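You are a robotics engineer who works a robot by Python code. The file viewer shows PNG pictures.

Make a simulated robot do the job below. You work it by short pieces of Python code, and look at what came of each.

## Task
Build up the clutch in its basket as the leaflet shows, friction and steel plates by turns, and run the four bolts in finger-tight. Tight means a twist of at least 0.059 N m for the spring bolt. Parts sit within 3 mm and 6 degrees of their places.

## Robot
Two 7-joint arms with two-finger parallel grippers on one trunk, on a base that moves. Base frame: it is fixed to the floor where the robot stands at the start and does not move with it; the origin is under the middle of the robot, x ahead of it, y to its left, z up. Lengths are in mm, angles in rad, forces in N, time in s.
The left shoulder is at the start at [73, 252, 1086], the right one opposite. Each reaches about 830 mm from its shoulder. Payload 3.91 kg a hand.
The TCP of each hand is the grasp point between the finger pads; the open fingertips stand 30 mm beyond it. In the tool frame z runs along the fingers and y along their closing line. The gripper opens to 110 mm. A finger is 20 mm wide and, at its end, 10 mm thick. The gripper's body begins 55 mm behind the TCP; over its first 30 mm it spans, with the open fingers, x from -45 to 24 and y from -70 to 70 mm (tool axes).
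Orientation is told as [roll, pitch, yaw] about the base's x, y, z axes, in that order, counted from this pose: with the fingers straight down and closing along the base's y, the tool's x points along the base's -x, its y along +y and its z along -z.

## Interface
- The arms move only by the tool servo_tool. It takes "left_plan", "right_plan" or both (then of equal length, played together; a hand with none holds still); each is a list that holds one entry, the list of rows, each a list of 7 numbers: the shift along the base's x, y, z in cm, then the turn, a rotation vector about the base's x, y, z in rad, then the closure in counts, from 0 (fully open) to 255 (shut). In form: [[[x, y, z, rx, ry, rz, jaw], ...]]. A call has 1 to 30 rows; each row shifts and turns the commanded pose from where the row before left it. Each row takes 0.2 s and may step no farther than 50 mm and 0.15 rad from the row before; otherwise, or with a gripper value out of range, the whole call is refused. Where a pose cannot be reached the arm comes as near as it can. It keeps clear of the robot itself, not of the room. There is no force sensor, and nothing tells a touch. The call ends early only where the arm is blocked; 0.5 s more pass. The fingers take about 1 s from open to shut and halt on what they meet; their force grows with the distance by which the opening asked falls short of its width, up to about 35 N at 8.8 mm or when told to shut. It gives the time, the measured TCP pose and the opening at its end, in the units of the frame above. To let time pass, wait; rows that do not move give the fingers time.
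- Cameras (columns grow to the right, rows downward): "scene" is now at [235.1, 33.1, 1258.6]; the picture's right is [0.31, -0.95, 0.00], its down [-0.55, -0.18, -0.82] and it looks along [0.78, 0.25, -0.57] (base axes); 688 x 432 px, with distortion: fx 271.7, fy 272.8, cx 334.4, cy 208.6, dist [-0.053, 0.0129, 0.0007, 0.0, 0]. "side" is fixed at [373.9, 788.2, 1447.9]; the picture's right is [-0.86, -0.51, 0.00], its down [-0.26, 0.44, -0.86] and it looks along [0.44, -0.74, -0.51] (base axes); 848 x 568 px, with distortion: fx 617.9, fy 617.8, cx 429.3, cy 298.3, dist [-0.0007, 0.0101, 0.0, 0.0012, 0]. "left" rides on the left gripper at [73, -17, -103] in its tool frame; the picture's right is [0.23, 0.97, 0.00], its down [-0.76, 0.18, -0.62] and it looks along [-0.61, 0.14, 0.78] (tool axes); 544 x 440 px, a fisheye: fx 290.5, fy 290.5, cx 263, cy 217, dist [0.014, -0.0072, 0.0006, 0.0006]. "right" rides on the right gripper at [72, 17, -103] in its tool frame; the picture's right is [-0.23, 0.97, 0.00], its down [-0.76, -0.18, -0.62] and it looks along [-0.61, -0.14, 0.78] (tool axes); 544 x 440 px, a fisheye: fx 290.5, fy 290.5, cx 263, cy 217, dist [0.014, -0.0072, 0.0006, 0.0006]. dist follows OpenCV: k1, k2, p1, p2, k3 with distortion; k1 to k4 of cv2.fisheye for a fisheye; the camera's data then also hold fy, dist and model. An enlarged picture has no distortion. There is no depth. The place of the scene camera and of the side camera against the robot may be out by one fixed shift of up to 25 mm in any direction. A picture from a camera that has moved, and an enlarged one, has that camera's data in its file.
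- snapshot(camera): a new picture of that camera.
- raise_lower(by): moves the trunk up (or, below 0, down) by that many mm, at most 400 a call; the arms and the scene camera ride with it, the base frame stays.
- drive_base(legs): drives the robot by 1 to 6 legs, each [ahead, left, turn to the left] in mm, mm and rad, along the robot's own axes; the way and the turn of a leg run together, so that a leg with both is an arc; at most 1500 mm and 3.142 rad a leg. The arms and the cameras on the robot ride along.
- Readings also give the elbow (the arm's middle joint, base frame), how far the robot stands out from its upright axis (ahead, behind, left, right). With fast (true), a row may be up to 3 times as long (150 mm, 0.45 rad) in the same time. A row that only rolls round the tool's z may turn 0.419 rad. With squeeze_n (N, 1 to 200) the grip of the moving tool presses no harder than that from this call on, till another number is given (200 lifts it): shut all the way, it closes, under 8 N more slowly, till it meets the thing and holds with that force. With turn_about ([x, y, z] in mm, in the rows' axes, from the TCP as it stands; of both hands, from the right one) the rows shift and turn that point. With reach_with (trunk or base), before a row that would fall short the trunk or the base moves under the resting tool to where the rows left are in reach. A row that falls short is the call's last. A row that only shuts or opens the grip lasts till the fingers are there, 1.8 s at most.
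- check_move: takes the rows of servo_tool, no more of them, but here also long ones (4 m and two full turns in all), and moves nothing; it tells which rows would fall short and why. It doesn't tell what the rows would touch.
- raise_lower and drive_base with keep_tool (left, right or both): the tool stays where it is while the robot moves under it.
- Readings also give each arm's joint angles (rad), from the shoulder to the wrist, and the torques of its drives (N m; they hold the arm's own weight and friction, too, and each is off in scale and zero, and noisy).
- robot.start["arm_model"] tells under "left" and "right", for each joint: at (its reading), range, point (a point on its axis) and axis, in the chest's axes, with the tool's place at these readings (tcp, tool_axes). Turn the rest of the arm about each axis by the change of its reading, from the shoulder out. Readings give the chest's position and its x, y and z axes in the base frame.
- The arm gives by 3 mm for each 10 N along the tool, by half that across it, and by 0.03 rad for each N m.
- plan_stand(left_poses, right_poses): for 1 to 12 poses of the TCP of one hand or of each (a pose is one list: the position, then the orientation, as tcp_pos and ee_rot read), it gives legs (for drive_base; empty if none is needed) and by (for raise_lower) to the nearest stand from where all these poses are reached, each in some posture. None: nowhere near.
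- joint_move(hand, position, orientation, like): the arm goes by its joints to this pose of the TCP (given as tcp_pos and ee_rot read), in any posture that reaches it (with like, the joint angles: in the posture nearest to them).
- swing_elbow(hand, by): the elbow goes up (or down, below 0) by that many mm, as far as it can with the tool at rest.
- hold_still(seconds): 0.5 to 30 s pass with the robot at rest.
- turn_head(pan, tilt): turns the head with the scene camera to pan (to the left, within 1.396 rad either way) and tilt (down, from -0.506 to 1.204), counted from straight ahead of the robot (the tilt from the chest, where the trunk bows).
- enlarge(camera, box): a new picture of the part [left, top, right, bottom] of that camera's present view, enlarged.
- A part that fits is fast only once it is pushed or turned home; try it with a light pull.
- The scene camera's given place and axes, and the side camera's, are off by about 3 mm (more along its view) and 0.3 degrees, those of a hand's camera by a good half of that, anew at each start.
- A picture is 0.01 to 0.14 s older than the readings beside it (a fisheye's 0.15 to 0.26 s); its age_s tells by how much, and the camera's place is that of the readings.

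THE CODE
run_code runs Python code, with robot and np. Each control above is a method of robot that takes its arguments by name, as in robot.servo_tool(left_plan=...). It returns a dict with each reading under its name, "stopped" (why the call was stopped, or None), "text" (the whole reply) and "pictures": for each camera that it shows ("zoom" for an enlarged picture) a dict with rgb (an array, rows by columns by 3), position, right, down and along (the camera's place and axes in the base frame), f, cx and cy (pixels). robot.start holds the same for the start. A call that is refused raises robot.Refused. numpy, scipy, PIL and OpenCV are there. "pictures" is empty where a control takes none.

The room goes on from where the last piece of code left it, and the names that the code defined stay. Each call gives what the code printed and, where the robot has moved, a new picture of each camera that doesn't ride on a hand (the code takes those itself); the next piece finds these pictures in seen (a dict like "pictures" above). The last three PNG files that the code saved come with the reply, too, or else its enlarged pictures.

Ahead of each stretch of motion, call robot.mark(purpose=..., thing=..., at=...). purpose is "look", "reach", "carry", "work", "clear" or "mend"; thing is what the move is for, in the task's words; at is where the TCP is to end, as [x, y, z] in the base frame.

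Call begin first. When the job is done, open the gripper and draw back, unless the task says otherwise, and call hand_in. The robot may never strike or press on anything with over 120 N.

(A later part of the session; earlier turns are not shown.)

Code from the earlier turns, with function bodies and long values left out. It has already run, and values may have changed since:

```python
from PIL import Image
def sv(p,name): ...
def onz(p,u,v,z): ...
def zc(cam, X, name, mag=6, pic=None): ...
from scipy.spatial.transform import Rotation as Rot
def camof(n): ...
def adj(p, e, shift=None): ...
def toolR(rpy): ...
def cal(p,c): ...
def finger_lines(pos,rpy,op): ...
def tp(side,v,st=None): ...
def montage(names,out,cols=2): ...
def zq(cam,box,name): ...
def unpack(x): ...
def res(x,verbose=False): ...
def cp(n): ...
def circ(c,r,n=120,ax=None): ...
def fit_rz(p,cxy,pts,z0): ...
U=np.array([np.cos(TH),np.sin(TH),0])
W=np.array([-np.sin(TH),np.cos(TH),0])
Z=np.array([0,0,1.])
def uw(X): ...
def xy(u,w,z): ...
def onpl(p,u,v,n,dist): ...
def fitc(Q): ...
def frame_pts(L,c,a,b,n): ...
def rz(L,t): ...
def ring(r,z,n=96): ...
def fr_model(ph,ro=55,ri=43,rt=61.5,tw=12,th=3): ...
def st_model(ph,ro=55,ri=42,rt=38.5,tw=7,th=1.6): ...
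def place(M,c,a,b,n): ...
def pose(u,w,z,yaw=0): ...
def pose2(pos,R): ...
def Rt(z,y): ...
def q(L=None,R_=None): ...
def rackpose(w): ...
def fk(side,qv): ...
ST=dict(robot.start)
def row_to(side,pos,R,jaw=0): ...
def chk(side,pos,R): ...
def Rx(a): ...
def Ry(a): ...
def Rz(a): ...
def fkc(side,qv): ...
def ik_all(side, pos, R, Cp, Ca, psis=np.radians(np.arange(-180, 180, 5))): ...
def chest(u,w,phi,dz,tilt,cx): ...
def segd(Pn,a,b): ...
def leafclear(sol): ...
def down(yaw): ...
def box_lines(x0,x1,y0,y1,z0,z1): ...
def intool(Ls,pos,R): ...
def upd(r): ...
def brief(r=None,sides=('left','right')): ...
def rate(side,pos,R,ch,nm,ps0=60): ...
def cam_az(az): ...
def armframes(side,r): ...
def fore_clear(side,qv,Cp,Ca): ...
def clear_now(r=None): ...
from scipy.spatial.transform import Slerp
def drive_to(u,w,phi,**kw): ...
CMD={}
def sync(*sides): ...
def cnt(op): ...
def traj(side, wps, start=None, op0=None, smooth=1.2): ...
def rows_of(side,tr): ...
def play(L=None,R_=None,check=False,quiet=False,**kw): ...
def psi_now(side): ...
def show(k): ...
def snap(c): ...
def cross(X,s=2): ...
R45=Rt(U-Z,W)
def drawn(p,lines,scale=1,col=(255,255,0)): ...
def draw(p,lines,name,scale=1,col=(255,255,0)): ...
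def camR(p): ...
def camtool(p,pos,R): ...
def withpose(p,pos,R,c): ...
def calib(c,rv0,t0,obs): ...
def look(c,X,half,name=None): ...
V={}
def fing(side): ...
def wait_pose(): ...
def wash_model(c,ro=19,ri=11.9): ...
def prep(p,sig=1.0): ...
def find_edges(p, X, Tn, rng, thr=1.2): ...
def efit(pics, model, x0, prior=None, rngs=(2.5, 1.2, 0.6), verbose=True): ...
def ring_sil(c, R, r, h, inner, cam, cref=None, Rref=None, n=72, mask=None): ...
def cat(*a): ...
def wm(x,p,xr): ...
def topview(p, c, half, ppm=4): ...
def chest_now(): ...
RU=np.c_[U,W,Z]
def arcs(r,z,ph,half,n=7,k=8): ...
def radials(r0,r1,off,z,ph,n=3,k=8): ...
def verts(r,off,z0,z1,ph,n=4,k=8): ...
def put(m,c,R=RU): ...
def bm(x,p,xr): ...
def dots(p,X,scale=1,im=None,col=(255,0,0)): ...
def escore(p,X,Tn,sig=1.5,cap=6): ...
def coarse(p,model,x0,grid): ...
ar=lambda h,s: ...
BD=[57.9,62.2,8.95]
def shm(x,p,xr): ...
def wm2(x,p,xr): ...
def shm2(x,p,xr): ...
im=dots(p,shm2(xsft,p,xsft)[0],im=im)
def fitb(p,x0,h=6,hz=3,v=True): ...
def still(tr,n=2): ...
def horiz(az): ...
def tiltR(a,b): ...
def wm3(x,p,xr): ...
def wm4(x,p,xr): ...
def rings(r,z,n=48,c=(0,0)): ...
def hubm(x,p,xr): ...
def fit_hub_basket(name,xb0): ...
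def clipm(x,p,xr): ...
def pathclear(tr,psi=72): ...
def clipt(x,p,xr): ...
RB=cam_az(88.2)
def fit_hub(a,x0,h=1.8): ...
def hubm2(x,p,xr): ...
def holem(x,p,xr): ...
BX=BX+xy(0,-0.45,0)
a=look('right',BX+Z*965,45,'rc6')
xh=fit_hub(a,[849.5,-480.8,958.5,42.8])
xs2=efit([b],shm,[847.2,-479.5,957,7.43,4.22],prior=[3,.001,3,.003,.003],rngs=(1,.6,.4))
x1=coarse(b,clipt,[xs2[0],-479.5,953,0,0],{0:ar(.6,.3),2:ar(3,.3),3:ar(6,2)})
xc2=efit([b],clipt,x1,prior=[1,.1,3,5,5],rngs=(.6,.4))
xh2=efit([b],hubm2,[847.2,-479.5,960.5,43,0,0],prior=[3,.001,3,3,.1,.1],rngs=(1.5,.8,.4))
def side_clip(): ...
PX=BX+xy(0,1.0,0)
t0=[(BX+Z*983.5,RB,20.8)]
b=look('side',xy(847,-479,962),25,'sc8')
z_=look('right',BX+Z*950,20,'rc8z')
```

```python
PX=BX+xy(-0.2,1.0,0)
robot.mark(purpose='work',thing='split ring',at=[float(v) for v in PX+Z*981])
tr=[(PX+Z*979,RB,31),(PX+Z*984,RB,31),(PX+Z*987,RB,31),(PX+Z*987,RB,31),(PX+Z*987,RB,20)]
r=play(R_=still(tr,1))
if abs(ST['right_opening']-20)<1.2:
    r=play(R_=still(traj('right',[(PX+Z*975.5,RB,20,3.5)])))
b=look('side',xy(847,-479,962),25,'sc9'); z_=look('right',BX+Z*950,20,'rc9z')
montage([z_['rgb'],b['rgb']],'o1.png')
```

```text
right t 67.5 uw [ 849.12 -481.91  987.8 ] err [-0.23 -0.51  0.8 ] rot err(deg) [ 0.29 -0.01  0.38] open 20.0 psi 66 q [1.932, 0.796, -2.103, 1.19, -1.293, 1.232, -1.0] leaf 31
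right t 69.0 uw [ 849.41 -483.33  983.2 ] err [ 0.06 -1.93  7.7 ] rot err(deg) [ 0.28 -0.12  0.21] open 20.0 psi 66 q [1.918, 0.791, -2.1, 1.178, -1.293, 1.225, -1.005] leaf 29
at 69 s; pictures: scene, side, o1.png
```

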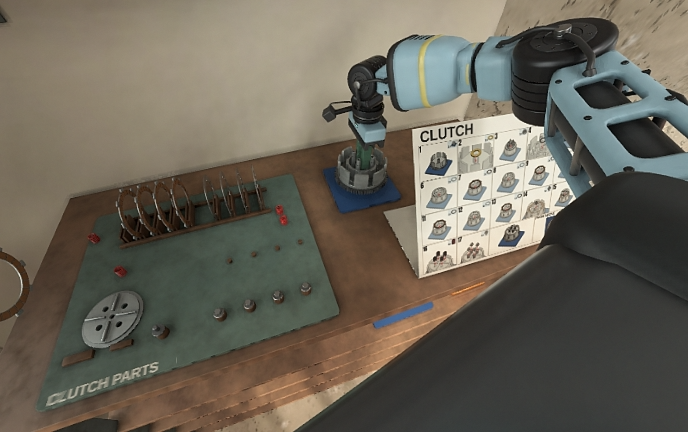

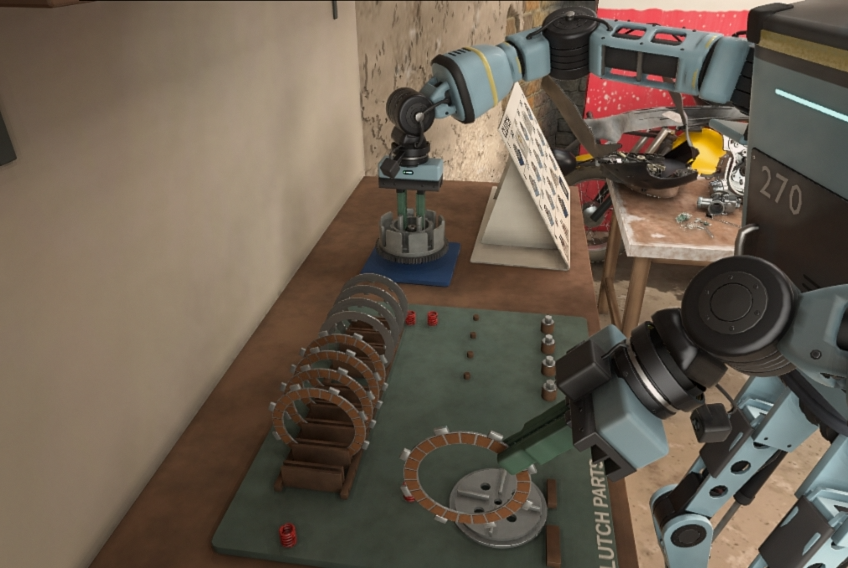

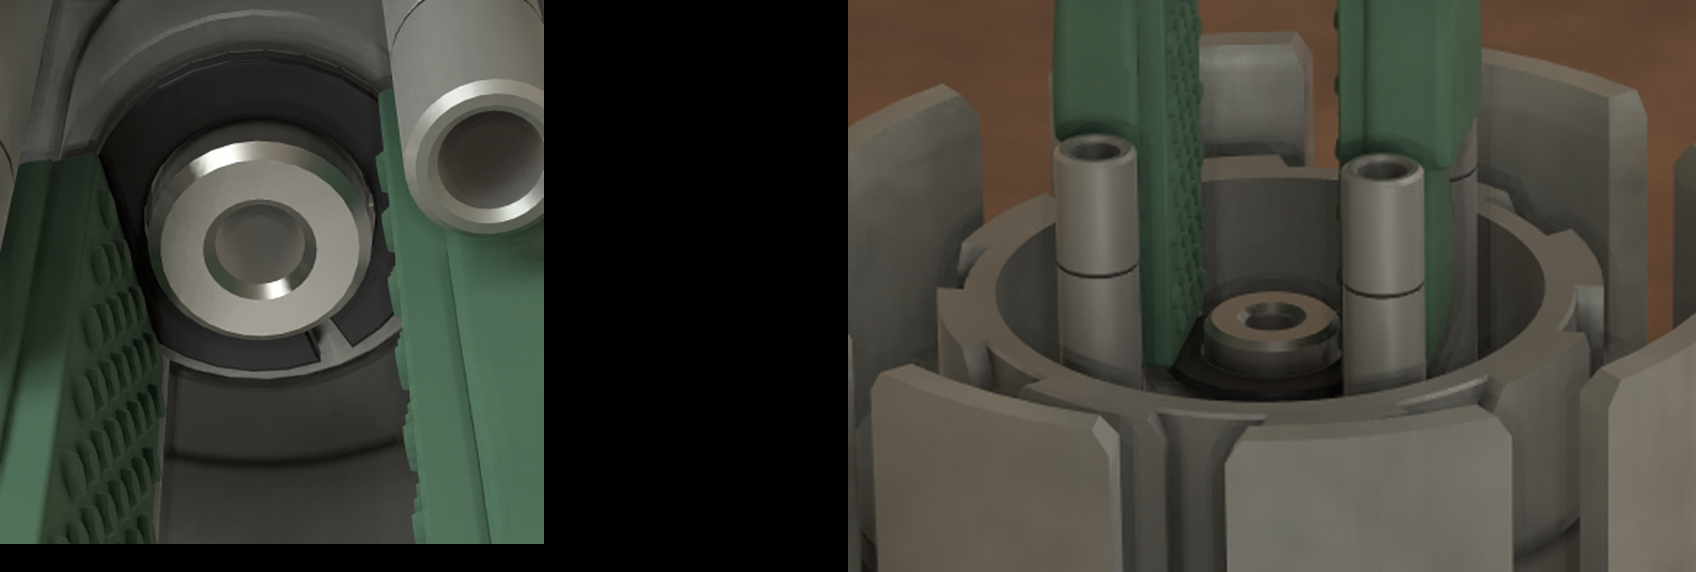

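```python
HO=xy(720,-290,1012); RH=horiz(-69.3); gH=HO-73*RH[:,2]
def ikq(side,pos,R,psi,like):
    so=ik_all(side,pos,R,*chest_now(),psis=[np.radians(psi)])
    return min(so,key=lambda x:np.abs(x[1]-like).sum())[1]
def fkb(side,qv):
    Cp,Ca=chest_now(); o=fkc(side,qv); return Cp+Ca@o[3],Ca@o[4]
qH=ikq('left',gH,RH,68,np.array([1.7,.16,-2.24,1.4,-1.87,-.71,-1.3])); q0=np.array(ST['left_joint angles']); print(q0,qH)
for t in np.linspace(0,1,11):
    p,R=fkb('left',q0+(qH-q0)*t); print(round(t,1),uw(p+73*R[:,2]).round(),'normal tilt',np.degrees(np.arccos(abs(R[2,1]))).round(),'z',uw(R[:,2]))
for w_ in(66,-41,-104,-212):
    qa=ikq('left',xy(735,w_,1015)-73*R45[:,2],R45,66,q0); print(w_,qa)
    print([ (uw(p+73*R[:,2]).round().tolist(),np.degrees(np.arccos(abs(R[2,1]))).round()) for p,R in [fkb('left',qa+(qH-qa)*t) for t in(.25,.5,.75)]])
```

```text
[ 2.16  1.2  -2.13  2.15 -2.23  0.8  -2.12] [ 1.63  0.24 -2.13  1.47 -1.9  -0.61 -1.37]
0.0 [ 681.  201. 1029.] normal tilt 90.0 z [ 0.71 -0.   -0.71]
0.1 [ 704.  157. 1016.] normal tilt 82.0 z [ 0.7  -0.12 -0.7 ]
0.2 [ 722.  109. 1004.] normal tilt 75.0 z [ 0.69 -0.25 -0.68]
0.3 [737.  59. 994.] normal tilt 66.0 z [ 0.67 -0.37 -0.65]
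0.4 [747.   7. 987.] normal tilt 58.0 z [ 0.64 -0.49 -0.6 ]
0.5 [752. -45. 982.] normal tilt 49.0 z [ 0.6  -0.6  -0.53]
0.6 [753. -98. 980.] normal tilt 40.0 z [ 0.55 -0.7  -0.46]
0.7 [ 750. -149.  982.] normal tilt 30.0 z [ 0.5  -0.79 -0.36]
0.8 [ 744. -199.  988.] normal tilt 20.0 z [ 0.45 -0.86 -0.25]
0.9 [ 733. -246.  998.] normal tilt 10.0 z [ 0.4  -0.91 -0.13]
code75:10: RuntimeWarning: invalid value encountered in arccos
  p,R=fkb('left',q0+(qH-q0)*t); print(round(t,1),uw(p+73*R[:,2]).round(),'normal tilt',np.degrees(np.arccos(abs(R[2,1]))).round(),'z',uw(R[:,2]))
1.0 [ 720. -290. 1012.] normal tilt nan z [ 0.35 -0.94  0.  ]
66 [ 2.13  0.72 -2.16  2.08 -2.37  0.9  -1.62]
[([737.0, -43.0, 965.0], np.float64(69.0)), ([729.0, -148.0, 951.0], np.float64(47.0)), ([722.0, -234.0, 970.0], np.float64(24.0))]
-41 [ 2.07  0.44 -2.04  2.05 -2.35  1.09 -1.44]
[([722.0, -133.0, 957.0], np.float64(69.0)), ([708.0, -215.0, 944.0], np.float64(47.0)), ([707.0, -272.0, 968.0], np.float64(23.0))]
-104 [ 2.04  0.26 -1.99  1.98 -2.31  1.17 -1.37]
[([717.0, -183.0, 955.0], np.float64(70.0)), ([703.0, -252.0, 942.0], np.float64(47.0)), ([704.0, -292.0, 968.0], np.float64(23.0))]
-212 [ 2.   -0.04 -1.92  1.77 -2.23  1.25 -1.33]
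[([719.0, -266.0, 956.0], np.float64(70.0)), ([705.0, -309.0, 944.0], np.float64(47.0)), ([706.0, -322.0, 969.0], np.float64(23.0))]
at 69 s; pictures: none, as the robot has not moved
```

```python
def slerp(Ra,Rb,t): return Slerp([0,1],Rot.from_matrix([Ra,Rb]))(t).as_matrix()
def lw(c,R,op=0,v=42,om=.135): return (np.array(c)-73*R[:,2],R,op,v,om)   # left waypoint by plate centre
RB=cam_az(88.2); gR=HO+Z*(30+22)
tl=traj('left',[lw(xy(705,40,1035),slerp(R45,RH,.42)),lw(xy(718,-190,1016),RH),lw(HO,RH,0,30)])
tr=traj('right',[(PX+Z*1000,RB,None,16),(PX+xy(-3,4,1040),RB,26,30),(xy(770,-365,1068),RB,48),(gR,RB,48,30)])
print(len(tl),len(tr)); print(pathclear(tr))
play(L=tl,R_=tr,check=True)
```

```text
17 11
[(20, 60), (48, 65), (69, 61), (81, 91), (92, 117), (103, 144)]
check 17 rows: every row is in reach
at 69 s; pictures: scene, side
```

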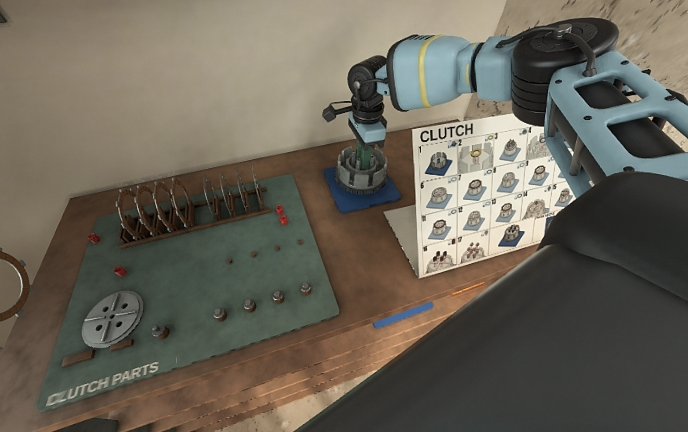

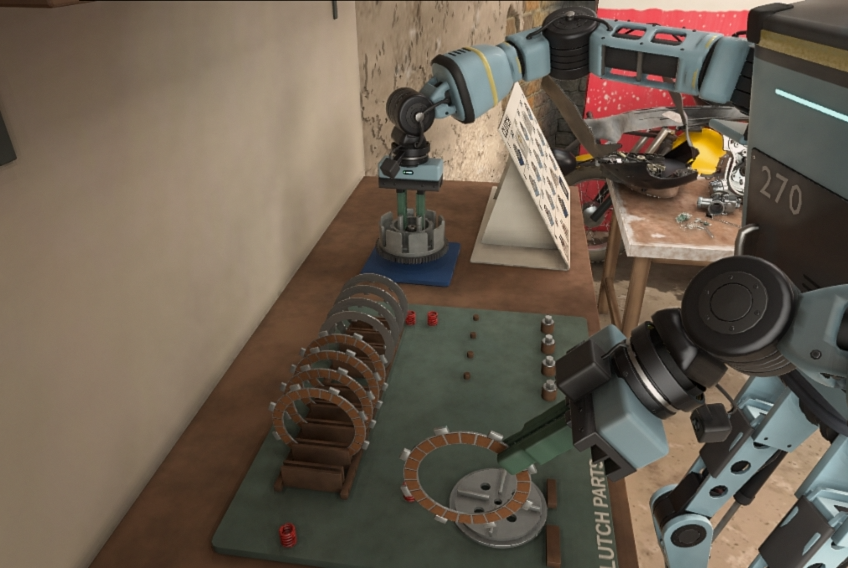

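```python
robot.mark(purpose='carry',thing='first friction plate',at=[float(v) for v in gH])
r=play(L=still(tl),R_=tr)
a=look('right',HO,75,'rp1'); c=look('scene',HO,80,'cp1'); b=look('side',HO,60,'sp1')
M=place(fr_model(np.radians(-1.8),ro=55.3),HO,U,W,Z)
montage([drawn(a,M),drawn(c,M)],'o1.png'); draw(b,M+fing('right'),'o2.png')
```

```text
left t 72.9 uw [ 693.39 -221.18 1011.5 ] err [-0.8   0.53 -0.5 ] rot err(deg) [0.1  0.34 0.07] open 1.8 psi 137 q [0.86, 0.229, -0.979, 1.484, -1.134, 0.534, -2.876] 
right t 72.9 uw [ 719.41 -290.4  1064.8 ] err [-0.59 -0.4   0.8 ] rot err(deg) [0.12 0.17 0.21] open 47.8 psi 67 q [2.15, 0.623, -2.066, 1.742, -1.295, 1.267, -0.318] leaf 113
at 73 s; pictures: scene, side, o1.png, o2.png
```

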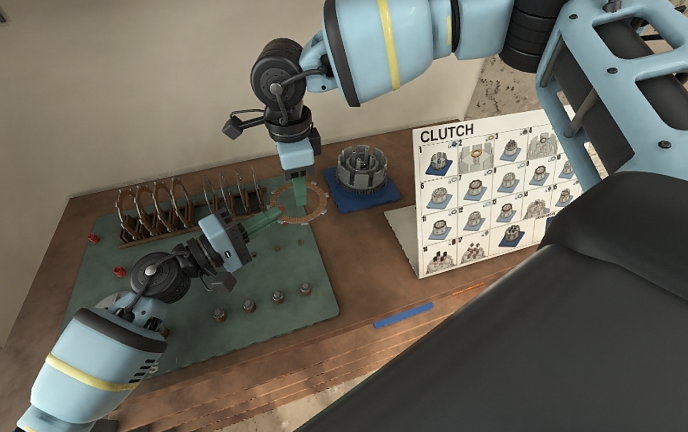

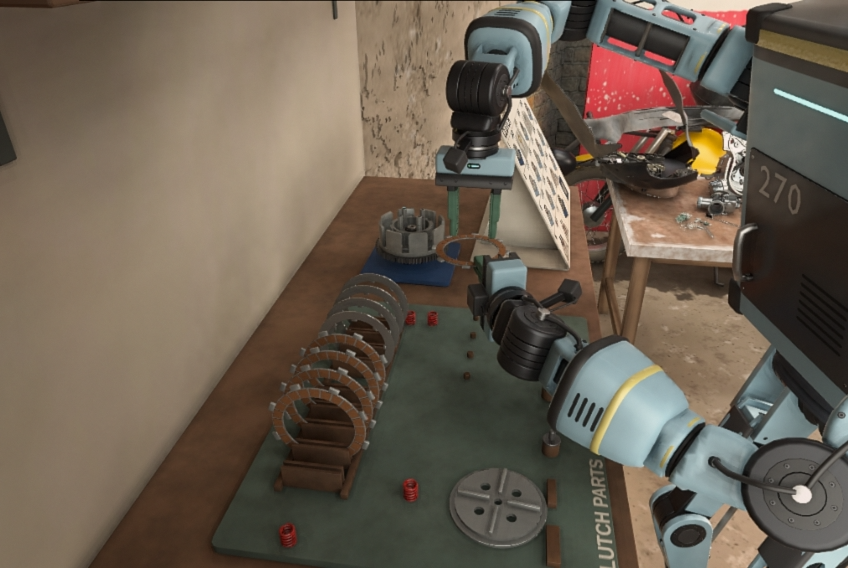

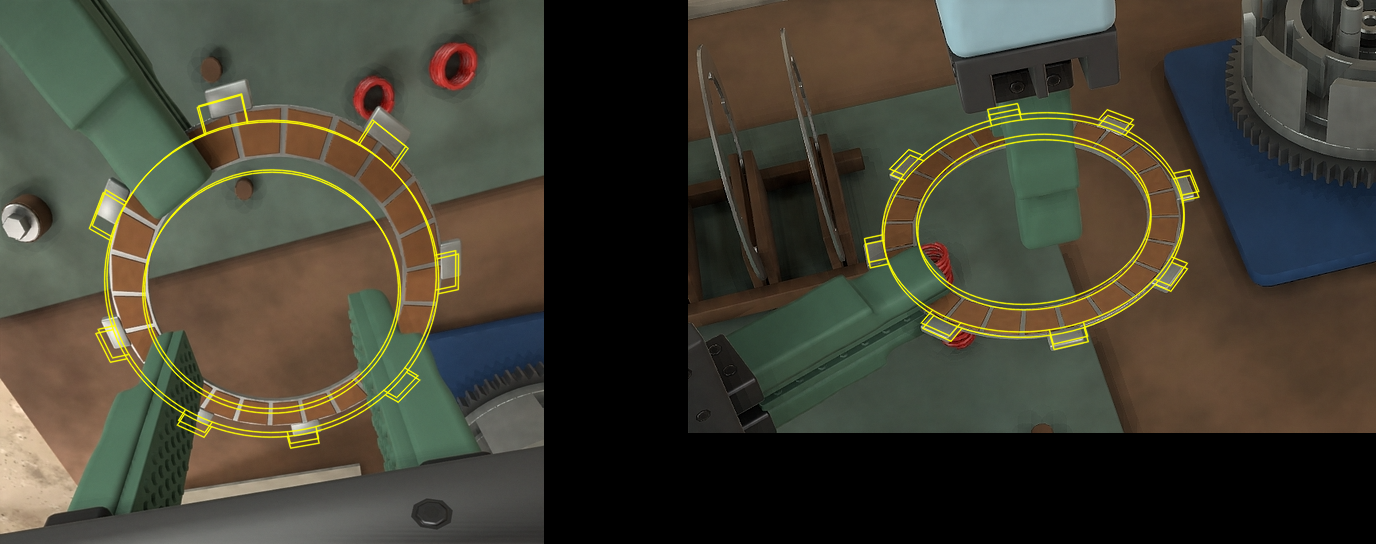

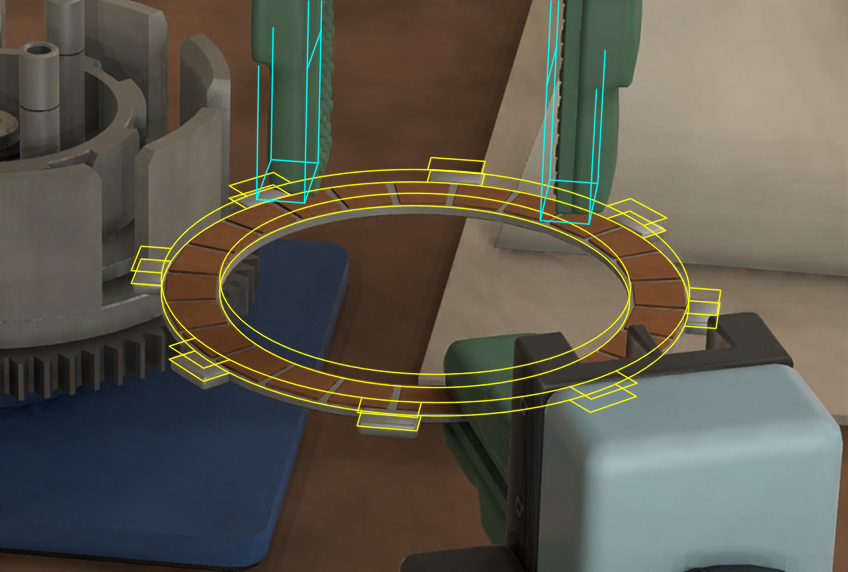

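```python
OBST={'pusher':xy(592,7,922),'b1':xy(592,-96.5,916),'b2':xy(592,-151.5,916),'b3':xy(592,-206,916),'pp':xy(651,102,903),'pp2':xy(600,102,896)}
EDGE=np.array([xy(503,w_,880) for w_ in np.linspace(-500,300,60)]+[xy(530,w_,889) for w_ in np.linspace(-320,200,40)])
def left_clear(r=None):
    S_,E_,W_,Re=armframes('left',r or ST); a=Re[:,2]; Pn=np.array(list(OBST.values()))
    f=lambda Pn:min(segd(Pn,W_,W_+a*140)-56,segd(Pn,W_+a*140,W_+a*260)-44,segd(Pn,S_,E_)-68)
    return round(f(Pn)),round(f(EDGE)),uw(E_).round()
print(left_clear())
FD=[55.2,43.1,61.5,6.0]; SD=[54.0,42.0,38.5,3.6]
def tabs(r0,r1,hw,ph,z=0):
    X=[];T=[]
    for i in range(8):
        a=ph+i*np.pi/4
        L=[[r1,y,z] for y in(-.55*hw,0,.55*hw)]+[[r0+(r1-r0)*t,s*hw,z] for s in(1,-1) for t in(.25,.5,.72)]
        X.append(rz(L,a)); T.append(rz([[0,1,0]]*3+[[1,0,0]]*6,a))
    return np.concatenate(X),np.concatenate(T)
def mkplate(kind):
    D0,th=(FD,3.0) if kind=='F' else (SD,1.6)
    def m(x,p,xr):
        d=x[6:10] if len(x)>6 else D0
        c=xy(*x[:3]); R=tiltR(x[4],x[5]); cr=xy(*xr[:3]); Rr=tiltR(xr[4],xr[5]); top=R[:,2]*th/2
        return cat(ring_sil(c+top,R,d[0],th,False,p['position'],cr,Rr,n=96),ring_sil(c+top,R,d[1],th,True,p['position'],cr,Rr,n=96),put(tabs(d[0] if kind=='F' else d[1],d[2],d[3],np.radians(x[3])),c,R))
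    return m
frm=mkplate('F'); stm=mkplate('S')
x1=coarse(V['sp1'],frm,[720,-290,1011,-1.8,0,0],{0:ar(2,.5),2:ar(3,.5),3:ar(3,1.5)})
xs_=efit([V['sp1']],frm,np.r_[x1,FD],prior=[3,.5,3,3,2,2,1,1,1,1],rngs=(1.2,.7,.4)); print('side',xs_)
a=V['rp1']; x1=coarse(a,frm,[720.5,-287,1011,-1.8,0,0],{0:ar(2.4,.8),1:ar(3.2,.8),2:ar(3,1.5),3:ar(2,2)})
xp=efit([a],frm,np.r_[x1,xs_[6:]],prior=[3,3,3,3,2,2,.002,1,1,1],rngs=(1.2,.7,.5)); print('hand',xp)
montage([dots(a,frm(xp,a,xp)[0]),dots(V['sp1'],frm(xs_,V['sp1'],xs_)[0])],'o1.png')
```

```text
(27, 50, array([377., 138., 996.]))
   fit side pts 264 found 195 inl 149 med 0.11
side [ 719.85 -290.03 1009.7    -1.83    0.06    0.06   54.41   43.57   63.04    6.1 ]
   fit right pts 264 found 216 inl 122 med 0.17
hand [ 722.37 -287.16 1009.5    -1.94   -0.51    0.37   54.41   43.78   61.44    6.03]
at 73 s; pictures: o1.png
```

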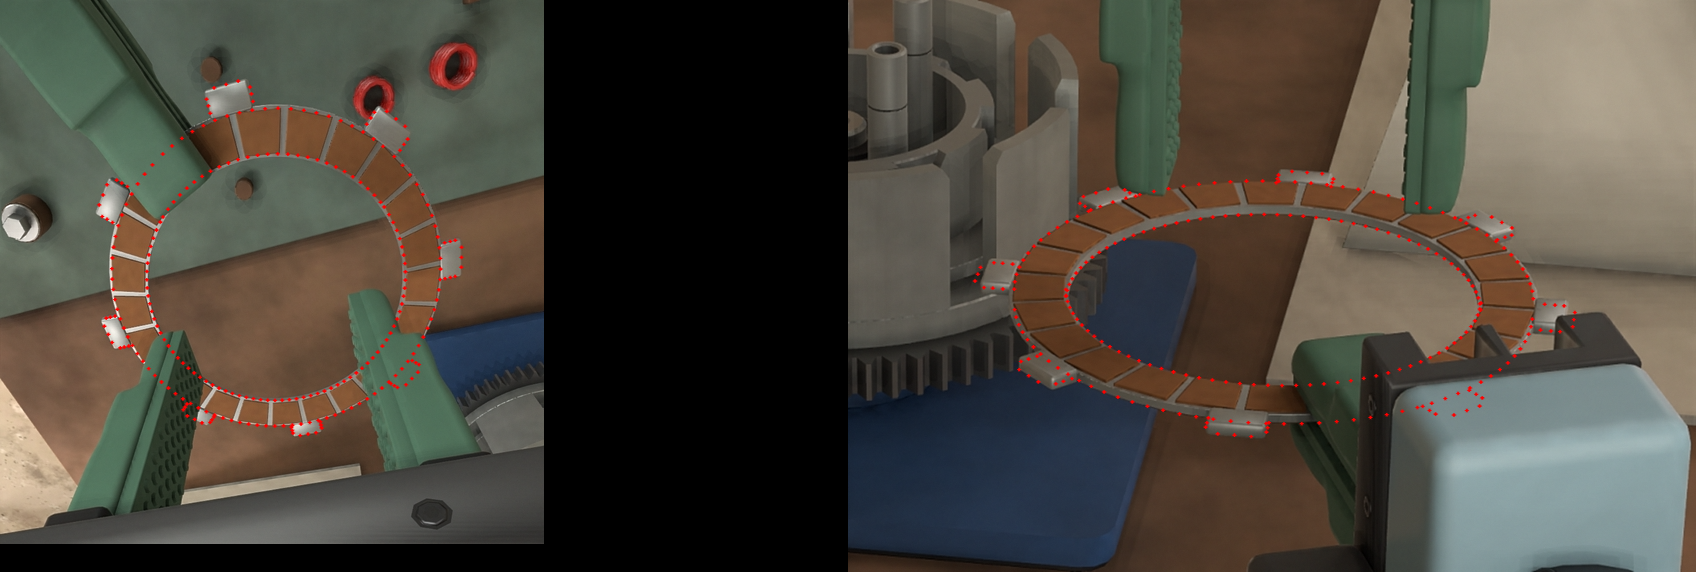

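```python
FD=[54.4,43.65,61.4,6.0]
def mkplate(kind):
    D0,th,h=(FD,3.0,0) if kind=='F' else (SD,1.6,1.6)
    def m(x,p,xr):
        d=x[6:10] if len(x)>6 else D0
        c=xy(*x[:3]); R=tiltR(x[4],x[5]); cr=xy(*xr[:3]); Rr=tiltR(xr[4],xr[5]); top=R[:,2]*th/2
        return cat(ring_sil(c+top,R,d[0],h,False,p['position'],cr,Rr,n=96),ring_sil(c+top,R,d[1],h,True,p['position'],cr,Rr,n=96),put(tabs(d[0] if kind=='F' else d[1],d[2],d[3],np.radians(x[3])),c,R))
    return m
frm=mkplate('F'); stm=mkplate('S')
print('side',efit([V['sp1']],frm,np.r_[xs_[:6],FD],prior=[3,.5,3,3,2,2,1,1,1,1],rngs=(1.2,.7,.4)))
print('hand free',efit([a],frm,np.r_[xp[:6],FD],prior=[3,3,3,3,2,2,.002,1,1,1],rngs=(1.2,.7,.5)))
xp=efit([a],frm,xp[:6],prior=[3,3,3,3,2,2],rngs=(1.2,.7,.5)); print('hand',xp)
g=xy(xp[0],xp[1],xp[2]+24)
robot.mark(purpose='reach',thing='first friction plate',at=[float(v) for v in g])
tr=traj('right',[(g+12*Z,RB,50,12),(g,RB,52,8)]); tr+=[(g,RB,52),(g,RB,72)]
r=play(R_=still(tr,2),squeeze_n=200)
a=look('right',HO,72,'rp2'); b=look('side',HO,40,'sp2')
xp2=efit([a],frm,xp,prior=[3,3,3,3,2,2],rngs=(2,1.2,.7,.5)); print('hand',xp2,xp2[:3]-uw(g))
montage([a['rgb'],b['rgb']],'o1.png')
```

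```text
fit side pts 264 found 199 inl 157 med 0.09
side [ 719.91 -290.02 1009.4    -1.83    0.06    0.18   54.77   43.15   62.59    6.11]
   fit right pts 264 found 227 inl 119 med 0.19
hand free [ 722.38 -286.68 1010.18   -2.11    0.26    1.21   54.4    43.45   61.02    6.01]
   fit right pts 264 found 226 inl 124 med 0.18
hand [ 722.35 -287.04 1009.58   -2.04   -0.48    0.71]
right t 79.6 uw [ 722.29 -285.74 1034.  ] err [-0.06  1.3   0.42] rot err(deg) [0.24 0.22 0.32] open 67.1 psi 66 q [2.089, 0.604, -2.082, 1.721, -1.339, 1.22, -0.312] leaf 94
   fit right pts 264 found 211 inl 126 med 0.14
hand [ 722.39 -287.69 1009.85   -1.95    0.34    0.09] [  0.05  -0.64 -23.73]
at 80 s; pictures: scene, side, o1.png
```

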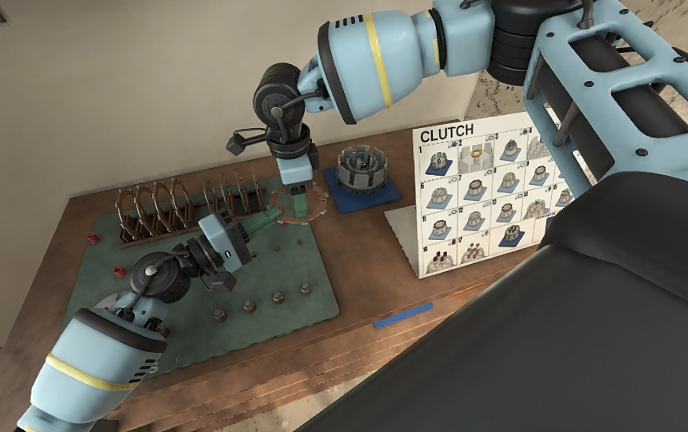

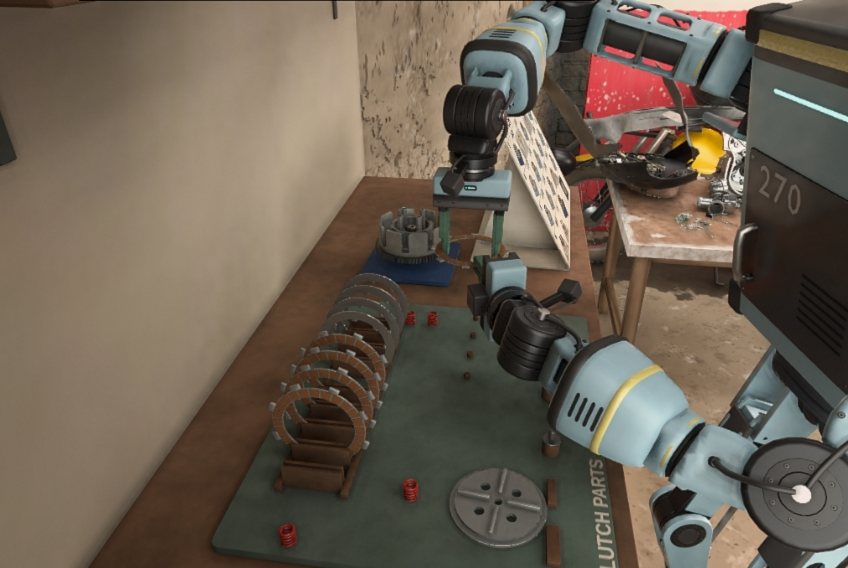

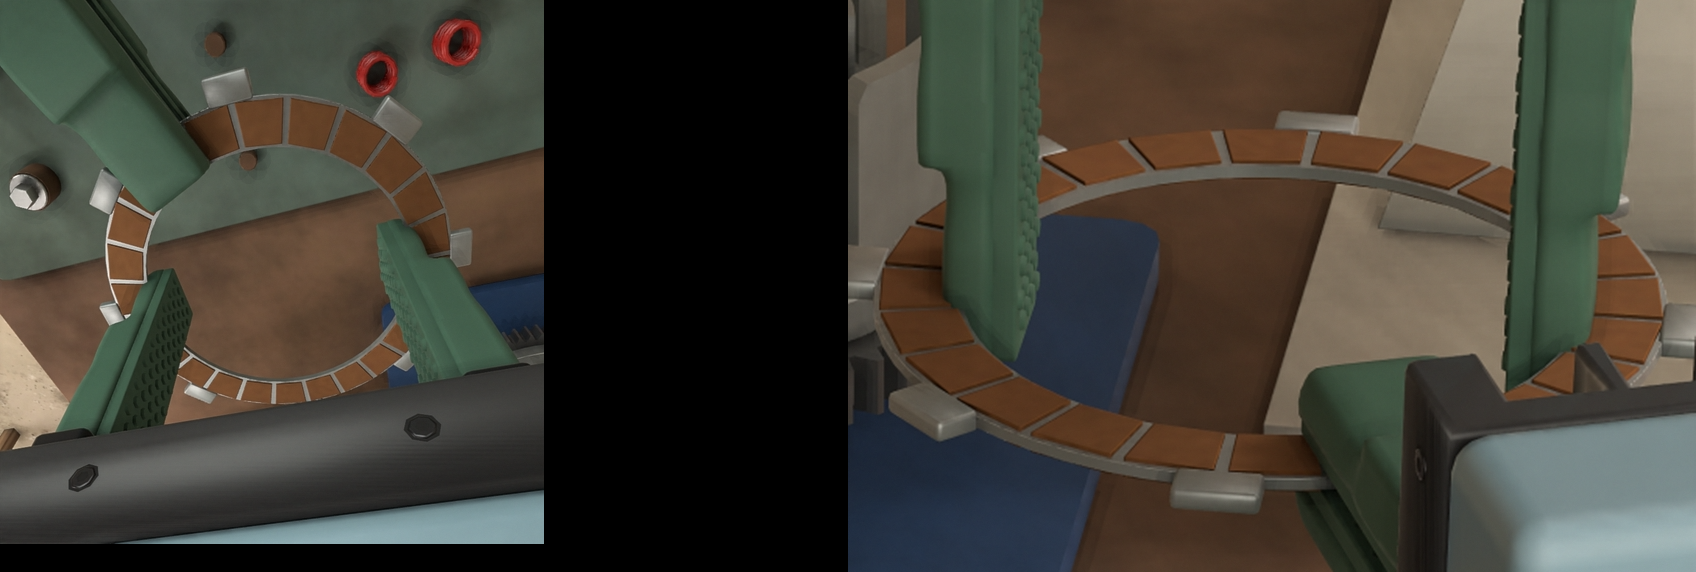

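```python
robot.mark(purpose='carry',thing='first friction plate',at=[float(v) for v in g])
gl=CMD['left'][0]
r=play(L=[(gl,RH,0),(gl,RH,0),(gl,RH,16),(gl,RH,16),(gl,RH,16)],R_=[(g,RB,77)]*5)
a=look('right',HO,72,'rp3')
xp3=efit([a],frm,xp2,prior=[3,3,3,3,4,4],rngs=(2,1.2,.7,.5)); print('hand',xp3,xp3[:3]-uw(g))
b=look('side',HO,40,'sp3'); sv(b,'o1.png')
```

```text
left t 85.8 uw [ 693.48 -221.76 1011.9 ] err [-0.72 -0.04 -0.1 ] rot err(deg) [0.16 0.18 0.18] open 16.1 psi 137 q [0.862, 0.229, -0.981, 1.485, -1.136, 0.532, -2.873] 
right t 85.8 uw [ 723.55 -287.66 1034.1 ] err [ 1.21 -0.62  0.52] rot err(deg) [ 0.18  0.34 -0.02] open 68.4 psi 66 q [2.087, 0.606, -2.082, 1.719, -1.337, 1.22, -0.311] leaf 93
   fit right pts 264 found 205 inl 120 med 0.14
hand [ 722.44 -287.81 1009.86   -1.61    0.44    0.26] [  0.09  -0.77 -23.72]
at 90 s; pictures: scene, side, o1.png
```

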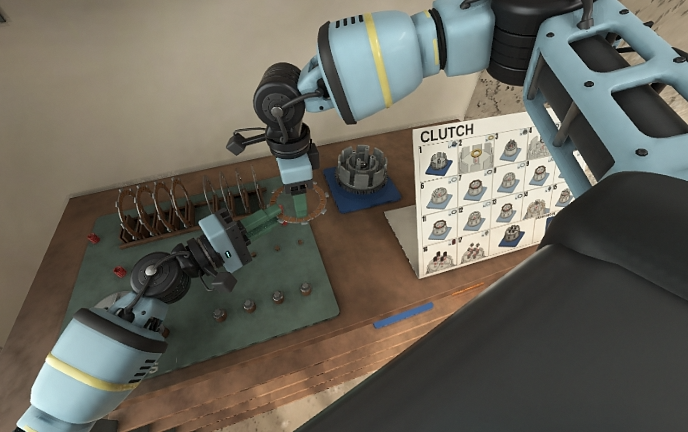

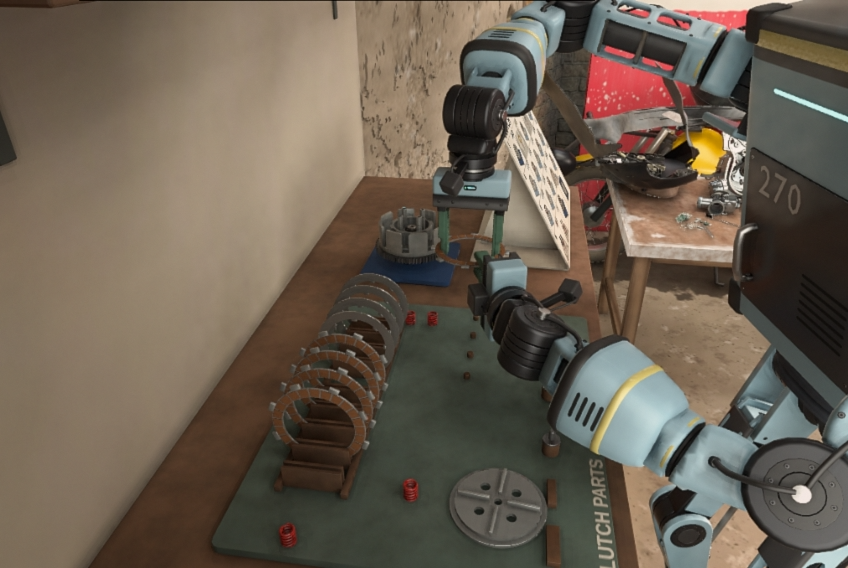

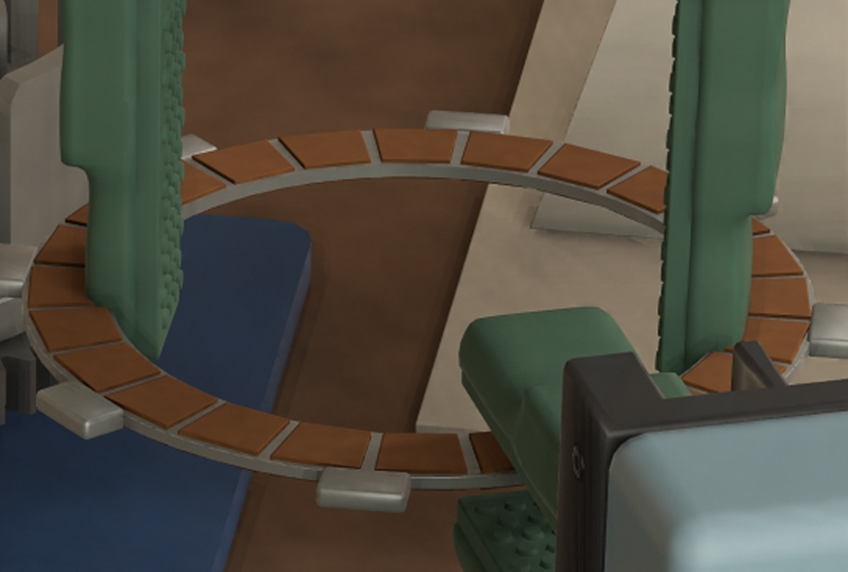

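```python
def mkvert(kind):
    D0,th,h=(FD,3.0,0) if kind=='F' else (SD,1.6,1.6)
    def m(x,p,xr):
        d=x[6:10] if len(x)>6 else D0
        sg=1 if (p['position']-xy(*xr[:3]))@W>0 else -1
        B=np.c_[-U,Z,W] if sg>0 else np.c_[U,Z,-W]
        fr_=lambda y: RU@Rot.from_rotvec(np.radians([y[4],0,y[5]])).as_matrix()@RU.T@B
        c=xy(*x[:3]); R=fr_(x); cr=xy(*xr[:3]); Rr=fr_(xr); top=R[:,2]*th/2; mk=lambda t:np.sin(t)>-0.45
        X,T=put(tabs(d[0] if kind=='F' else d[1],d[2],d[3],np.radians(x[3]*sg)),c,R); k=X[:,2]>c[2]-26
        return cat(ring_sil(c+top,R,d[0],h,False,p['position'],cr,Rr,n=96,mask=mk),ring_sil(c+top,R,d[1],h,True,p['position'],cr,Rr,n=96,mask=mk),(X[k],T[k]))
    return m
frv=mkvert('F'); stv=mkvert('S')
pa=cp('s6_st'); pb=cp('c_rackR'); STL=[]
for k in range(4):
    x0=[862,-104.5-35.9*k,942.5,0,0,0]
    x1=coarse(pb,stv,x0,{1:ar(2,.5),2:ar(1,1)}); x1=coarse(pa,stv,x1,{0:ar(1,.5),2:ar(2,.5)})
    x=efit([pa,pb],stv,np.r_[x1,SD],prior=[3,3,3,3,1,1,1,1,1,1],rngs=(1.2,.7,.4),verbose=False); print(x); STL.append(x)
im=None
for x in STL: im=dots(pa,stv(x,pa,x)[0],im=im)
Image.fromarray(im).save('o1.png')
```

```text
Traceback (most recent call last):
  File "code81", line 18, in <module>
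    x=efit([pa,pb],stv,np.r_[x1,SD],prior=[3,3,3,3,1,1,1,1,1,1],rngs=(1.2,.7,.4),verbose=False); print(x); STL.append(x)
  File "code40", line 32, in efit
    s=least_squares(f,x,loss='cauchy',f_scale=1.0,diff_step=None,x_scale=1.0); x=s.x
  File "code40", line 29, in f
    out=[(((proj(p,model(y,p,xr)[0])-e)*n).sum(1)*mm)[ok]/max(0.12,rg/6) for p,e,n,ok,mm in Es]
            ~~~~~~~~~~~~~~~~~~~~~~~~^~
ValueError: operands could not be broadcast together with shapes (178,2) (177,2)
at 90 s; pictures: none, as the robot has not moved
```

```python
def mkvert(kind):
    D0,th,h=(FD,3.0,0) if kind=='F' else (SD,1.6,1.6)
    def m(x,p,xr):
        d=x[6:10] if len(x)>6 else D0
        sg=1 if (p['position']-xy(*xr[:3]))@W>0 else -1
        B=np.c_[-U,Z,W] if sg>0 else np.c_[U,Z,-W]
        fr_=lambda y: RU@Rot.from_rotvec(np.radians([y[4],0,y[5]])).as_matrix()@RU.T@B
        c=xy(*x[:3]); R=fr_(x); cr=xy(*xr[:3]); Rr=fr_(xr); top=R[:,2]*th/2; mk=lambda t:np.sin(t)>-0.45
        r0=d[0] if kind=='F' else d[1]
        X,T=put(tabs(r0,d[2],d[3],np.radians(x[3]*sg)),c,R); k=tabs(D0[0],D0[2],D0[3],np.radians(xr[3]*sg))[0][:,1]>-26
        return cat(ring_sil(c+top,R,d[0],h,False,p['position'],cr,Rr,n=96,mask=mk),ring_sil(c+top,R,d[1],h,True,p['position'],cr,Rr,n=96,mask=mk),(X[k],T[k]))
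    return m
frv=mkvert('F'); stv=mkvert('S'); STL=[]
for k in range(4):
    x0=[862,-104.5-35.9*k,942.5,0,0,0]
    x1=coarse(pb,stv,x0,{1:ar(2,.5),2:ar(1,1)}); x1=coarse(pa,stv,x1,{0:ar(1,.5),2:ar(2,.5)})
    x=efit([pa,pb],stv,np.r_[x1,SD],prior=[3,3,3,3,1,1,1,1,1,1],rngs=(1.2,.7,.4),verbose=False); print(x); STL.append(x)
im=None
for x in STL: im=dots(pa,stv(x,pa,x)[0],im=im)
Image.fromarray(im).save('o1.png')
```

```text
[ 861.63 -105.91  943.37    0.08    0.51   -0.27   54.4    42.08   38.53    4.08]
[ 861.55 -141.69  943.44    0.11    0.51   -0.23   54.37   42.08   38.41    4.04]
[ 861.48 -177.53  943.39   -0.23    0.56   -0.24   54.44   42.05   38.48    3.93]
[ 861.25 -213.27  943.55    0.22    0.7    -0.22   54.29   41.93   36.98    4.06]
at 90 s; pictures: o1.png
```

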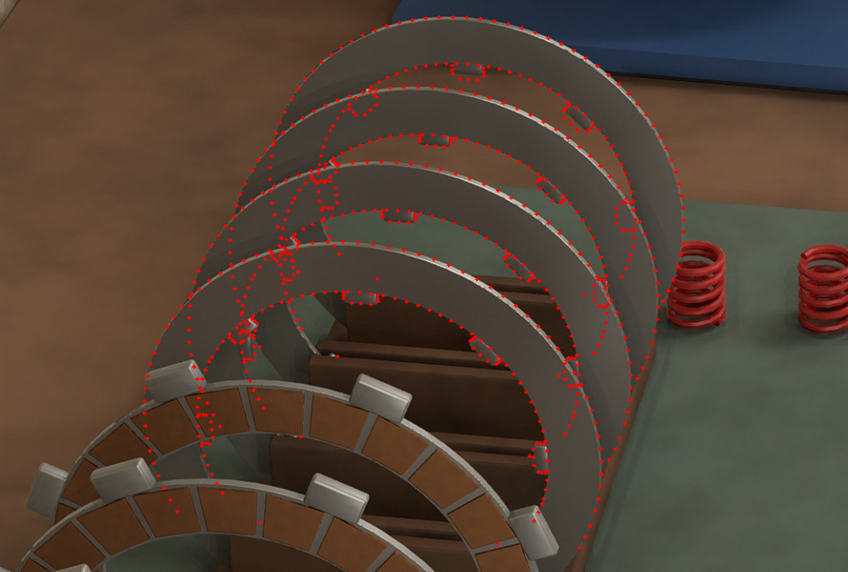

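```python
SD=[54.4,42.05,38.5,4.0]; stm=mkplate('S'); stv=mkvert('S')
RACK={'S%d'%(k+1):xy(861.5,-105.9-35.8*k,943.4) for k in range(4)}
RACK.update({'F%d'%(k+1):xy(862,102.1-35.85*k,947) for k in range(5)})
def left_to_rack(name):
    gl,Rl=CMD['left']; pre=RACK[name]-108*R45[:,2]; w_=uw(pre)[1]; w0=uw(gl)[1]+28
    return traj('left',[(gl-26*Rl[:,2],Rl,18,22),(xy(735,w0+(w_-w0)*.75,1052),slerp(Rl,R45,.75),22),(pre,R45,22,30)])
def right_to_basket(tcp_xy,Rb,z,op):
    g,Rg=CMD['right']; d=(tcp_xy-g)*[1,1,0]; top=max(uw(g)[2],1030)
    return traj('right',[(g+d*0.15,Rg,op,22),(tcp_xy-d*0.04+Z*(top-2),Rb,op,38),(tcp_xy+Z*(z+18),Rb,op,14),(tcp_xy+Z*z,Rb,op,10)])
tl=left_to_rack('S1'); BX=xy(849.2,-479.6,0); tr=still(right_to_basket(BX,RB,997.5,77))
print(len(tl),len(tr))
if play(L=tl,R_=tr,check=True):
    robot.mark(purpose='carry',thing='first friction plate',at=[float(v) for v in BX+Z*991])
    r=play(L=still(tl),R_=tr); print(left_clear())
    a=look('right',BX+Z*972,72,'rp4'); b=look('side',xy(847,-479,968),48,'sp4'); l=look('left',RACK['S1']-55*R45[:,2],50,'lp4')
    tcp=uw(CMD['right'][0])
    xp4=efit([a],frm,[tcp[0]+.09,tcp[1]-.77,tcp[2]-23.7,-1.6,0,0],prior=[3,3,3,3,4,4],rngs=(1.5,.9,.5)); print('plate',xp4)
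    xh=fit_hub(a,[849.5,-480.4,960,43]); print('hub',xh); xb=fitb(a,[*xh[:2],xh[2]+8.6,-1.5],1.6,1.5); print('basket',xb)
    montage([dots(a,bm(np.r_[xb,BD],0,0)[0]),b['rgb']],'o1.png'); draw(l,place(st_model(0,54.4,42),RACK['S1'],-U,Z,W)+fing('left'),'o2.png')
```

```text
15 13
check 15 rows: every row is in reach
left t 95.6 uw [ 785.45 -104.78 1020.8 ] err [0.32 1.12 1.03] rot err(deg) [-0.08 -0.21  0.17] open 22.1 psi 96 q [1.559, 0.216, -1.576, 1.525, -2.512, 1.19, -1.881] 
right t 95.6 uw [ 850.58 -481.    997.7 ] err [ 1.38 -1.4   0.2 ] rot err(deg) [ 0.18  0.22 -0.02] open 68.5 psi 66 q [1.95, 0.791, -2.108, 1.19, -1.281, 1.251, -0.998] leaf 39
(183, 223, array([ 484.,  154., 1177.]))
   fit right pts 264 found 222 inl 151 med 0.14
plate [ 849.24 -480.3   973.69   -1.72    0.21    0.25]
   fit right pts 152 found 127 inl 97 med 0.05
hub [ 849.45 -480.51  960.43   43.58   -0.05    0.03]
   fit right pts 160 found 124 inl 90 med 0.11
basket [ 849.42 -480.17  969.39   -1.55]
at 100 s; pictures: scene, side, o1.png, o2.png
```

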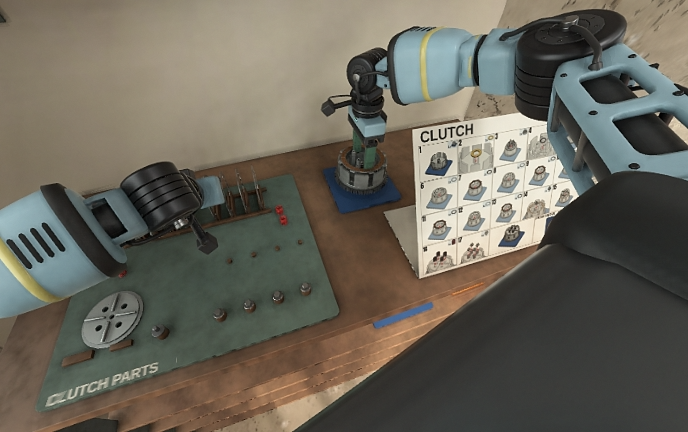

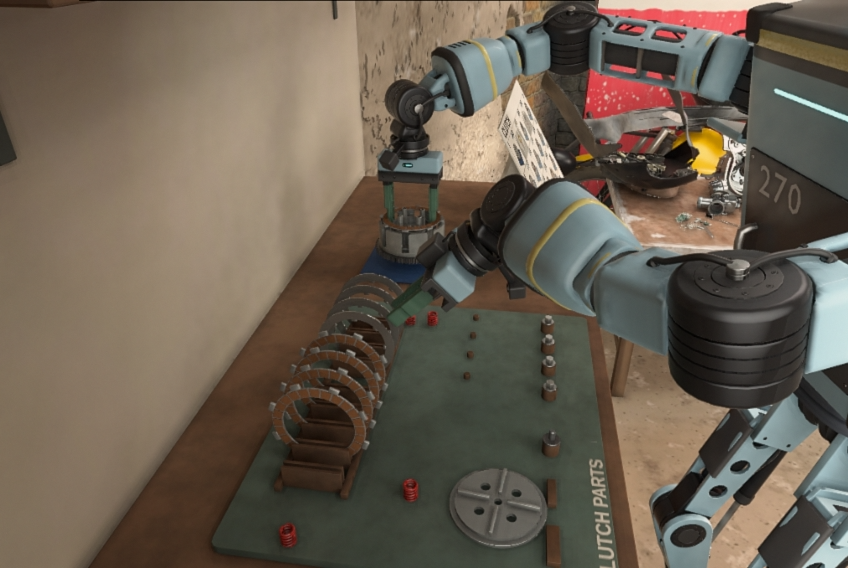

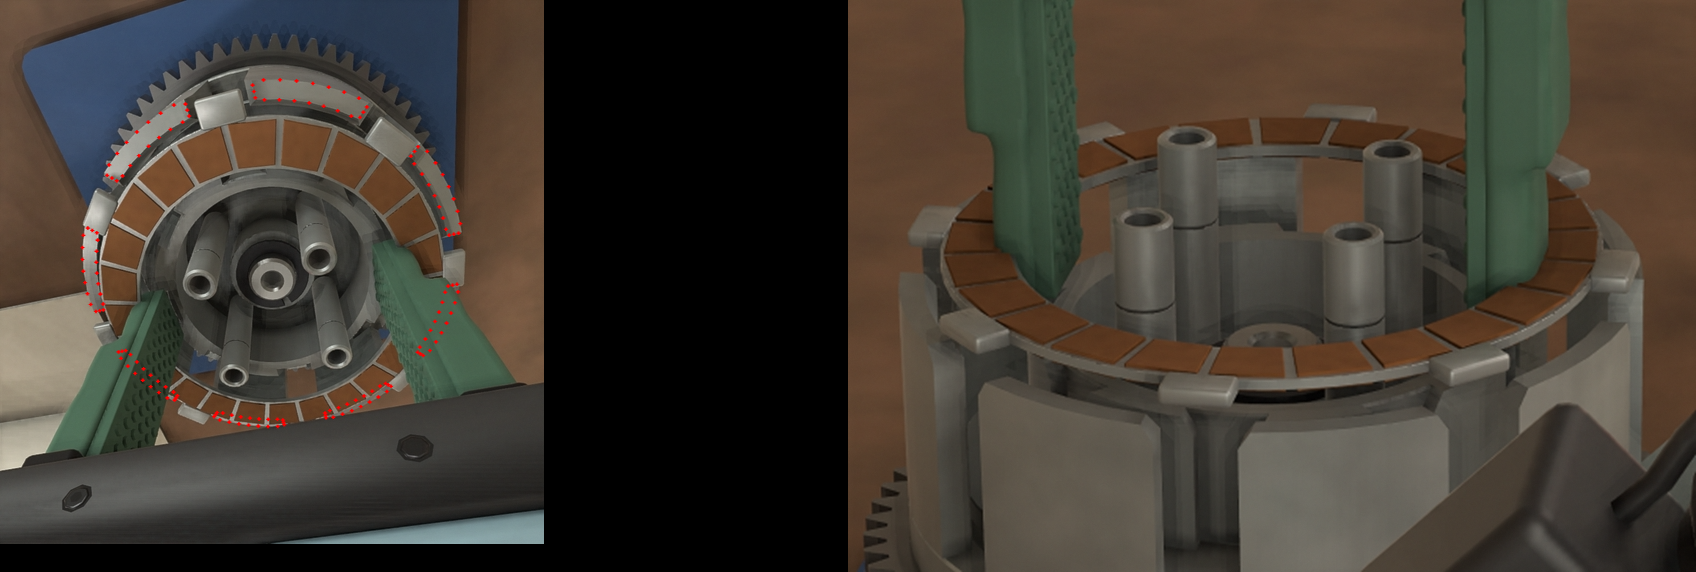

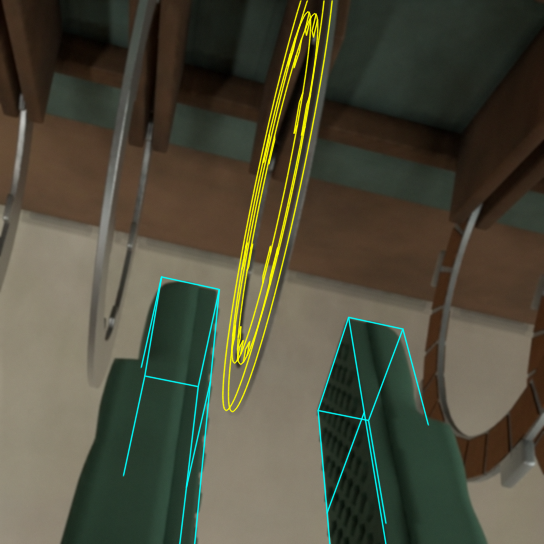

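```python
def rimfit(l,name):
    r_,th=(55.0,2.6) if name[0]=='F' else (54.4,1.6); c=RACK[name]
    t=np.radians(np.linspace(-25,35,25))
    def m(x,p,xr):
        X=[c+(x[0]+s*th/2)*W+r_*(np.outer(np.cos(t),-U)+np.outer(np.sin(t),Z)) for s in(1,-1)]; T=np.outer(np.sin(t),U)+np.outer(np.cos(t),Z)
        return np.concatenate(X),np.r_[T,T]
    ds=ar(4,.1); sc=[escore(l,*m([d],l,None),cap=3) for d in ds]; return ds[int(np.argmax(sc))],m
dw,m=rimfit(l,'S1'); print(dw)
imL=dots(l,m([dw],l,None)[0])
def left_pinch(name,dw):
    g=RACK[name]-(73 if name[0]=='F' else 72)*R45[:,2]+dw*W
    return traj('left',[(g,R45,14,14)])+[(g,R45,14),(g,R45,0)],g
tl,gl=left_pinch('S1',dw)
BX=BX+xy(.2,0,0); g=BX+Z*991
tr=traj('right',[(g,RB,77,3)]); tr+=[(g,RB,77),(g,RB,58)]
robot.mark(purpose='carry',thing='first friction plate',at=[float(v) for v in g])
r=play(L=still(tl),R_=still(tr))
a=look('right',BX+Z*955,72,'rp5'); b=look('side',xy(847,-479,950),48,'sp5')
montage([a['rgb'],b['rgb']],'o1.png'); Image.fromarray(imL).save('o2.png')
```

```text
1.100000000000005
left t 103.4 uw [ 810.11 -104.72  993.8 ] err [-0.47  0.08 -0.51] rot err(deg) [-0.24  0.02  0.01] open 0.6 psi 96 q [1.527, 0.168, -1.593, 1.381, -2.52, 1.098, -1.92] 
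right t 103.4 uw [ 849.91 -480.51  991.7 ] err [ 0.51 -0.91  0.7 ] rot err(deg) [ 0.11 -0.12  0.04] open 58.5 psi 66 q [1.937, 0.789, -2.108, 1.187, -1.288, 1.239, -0.997] leaf 34
at 103 s; pictures: scene, side, o1.png, o2.png
```

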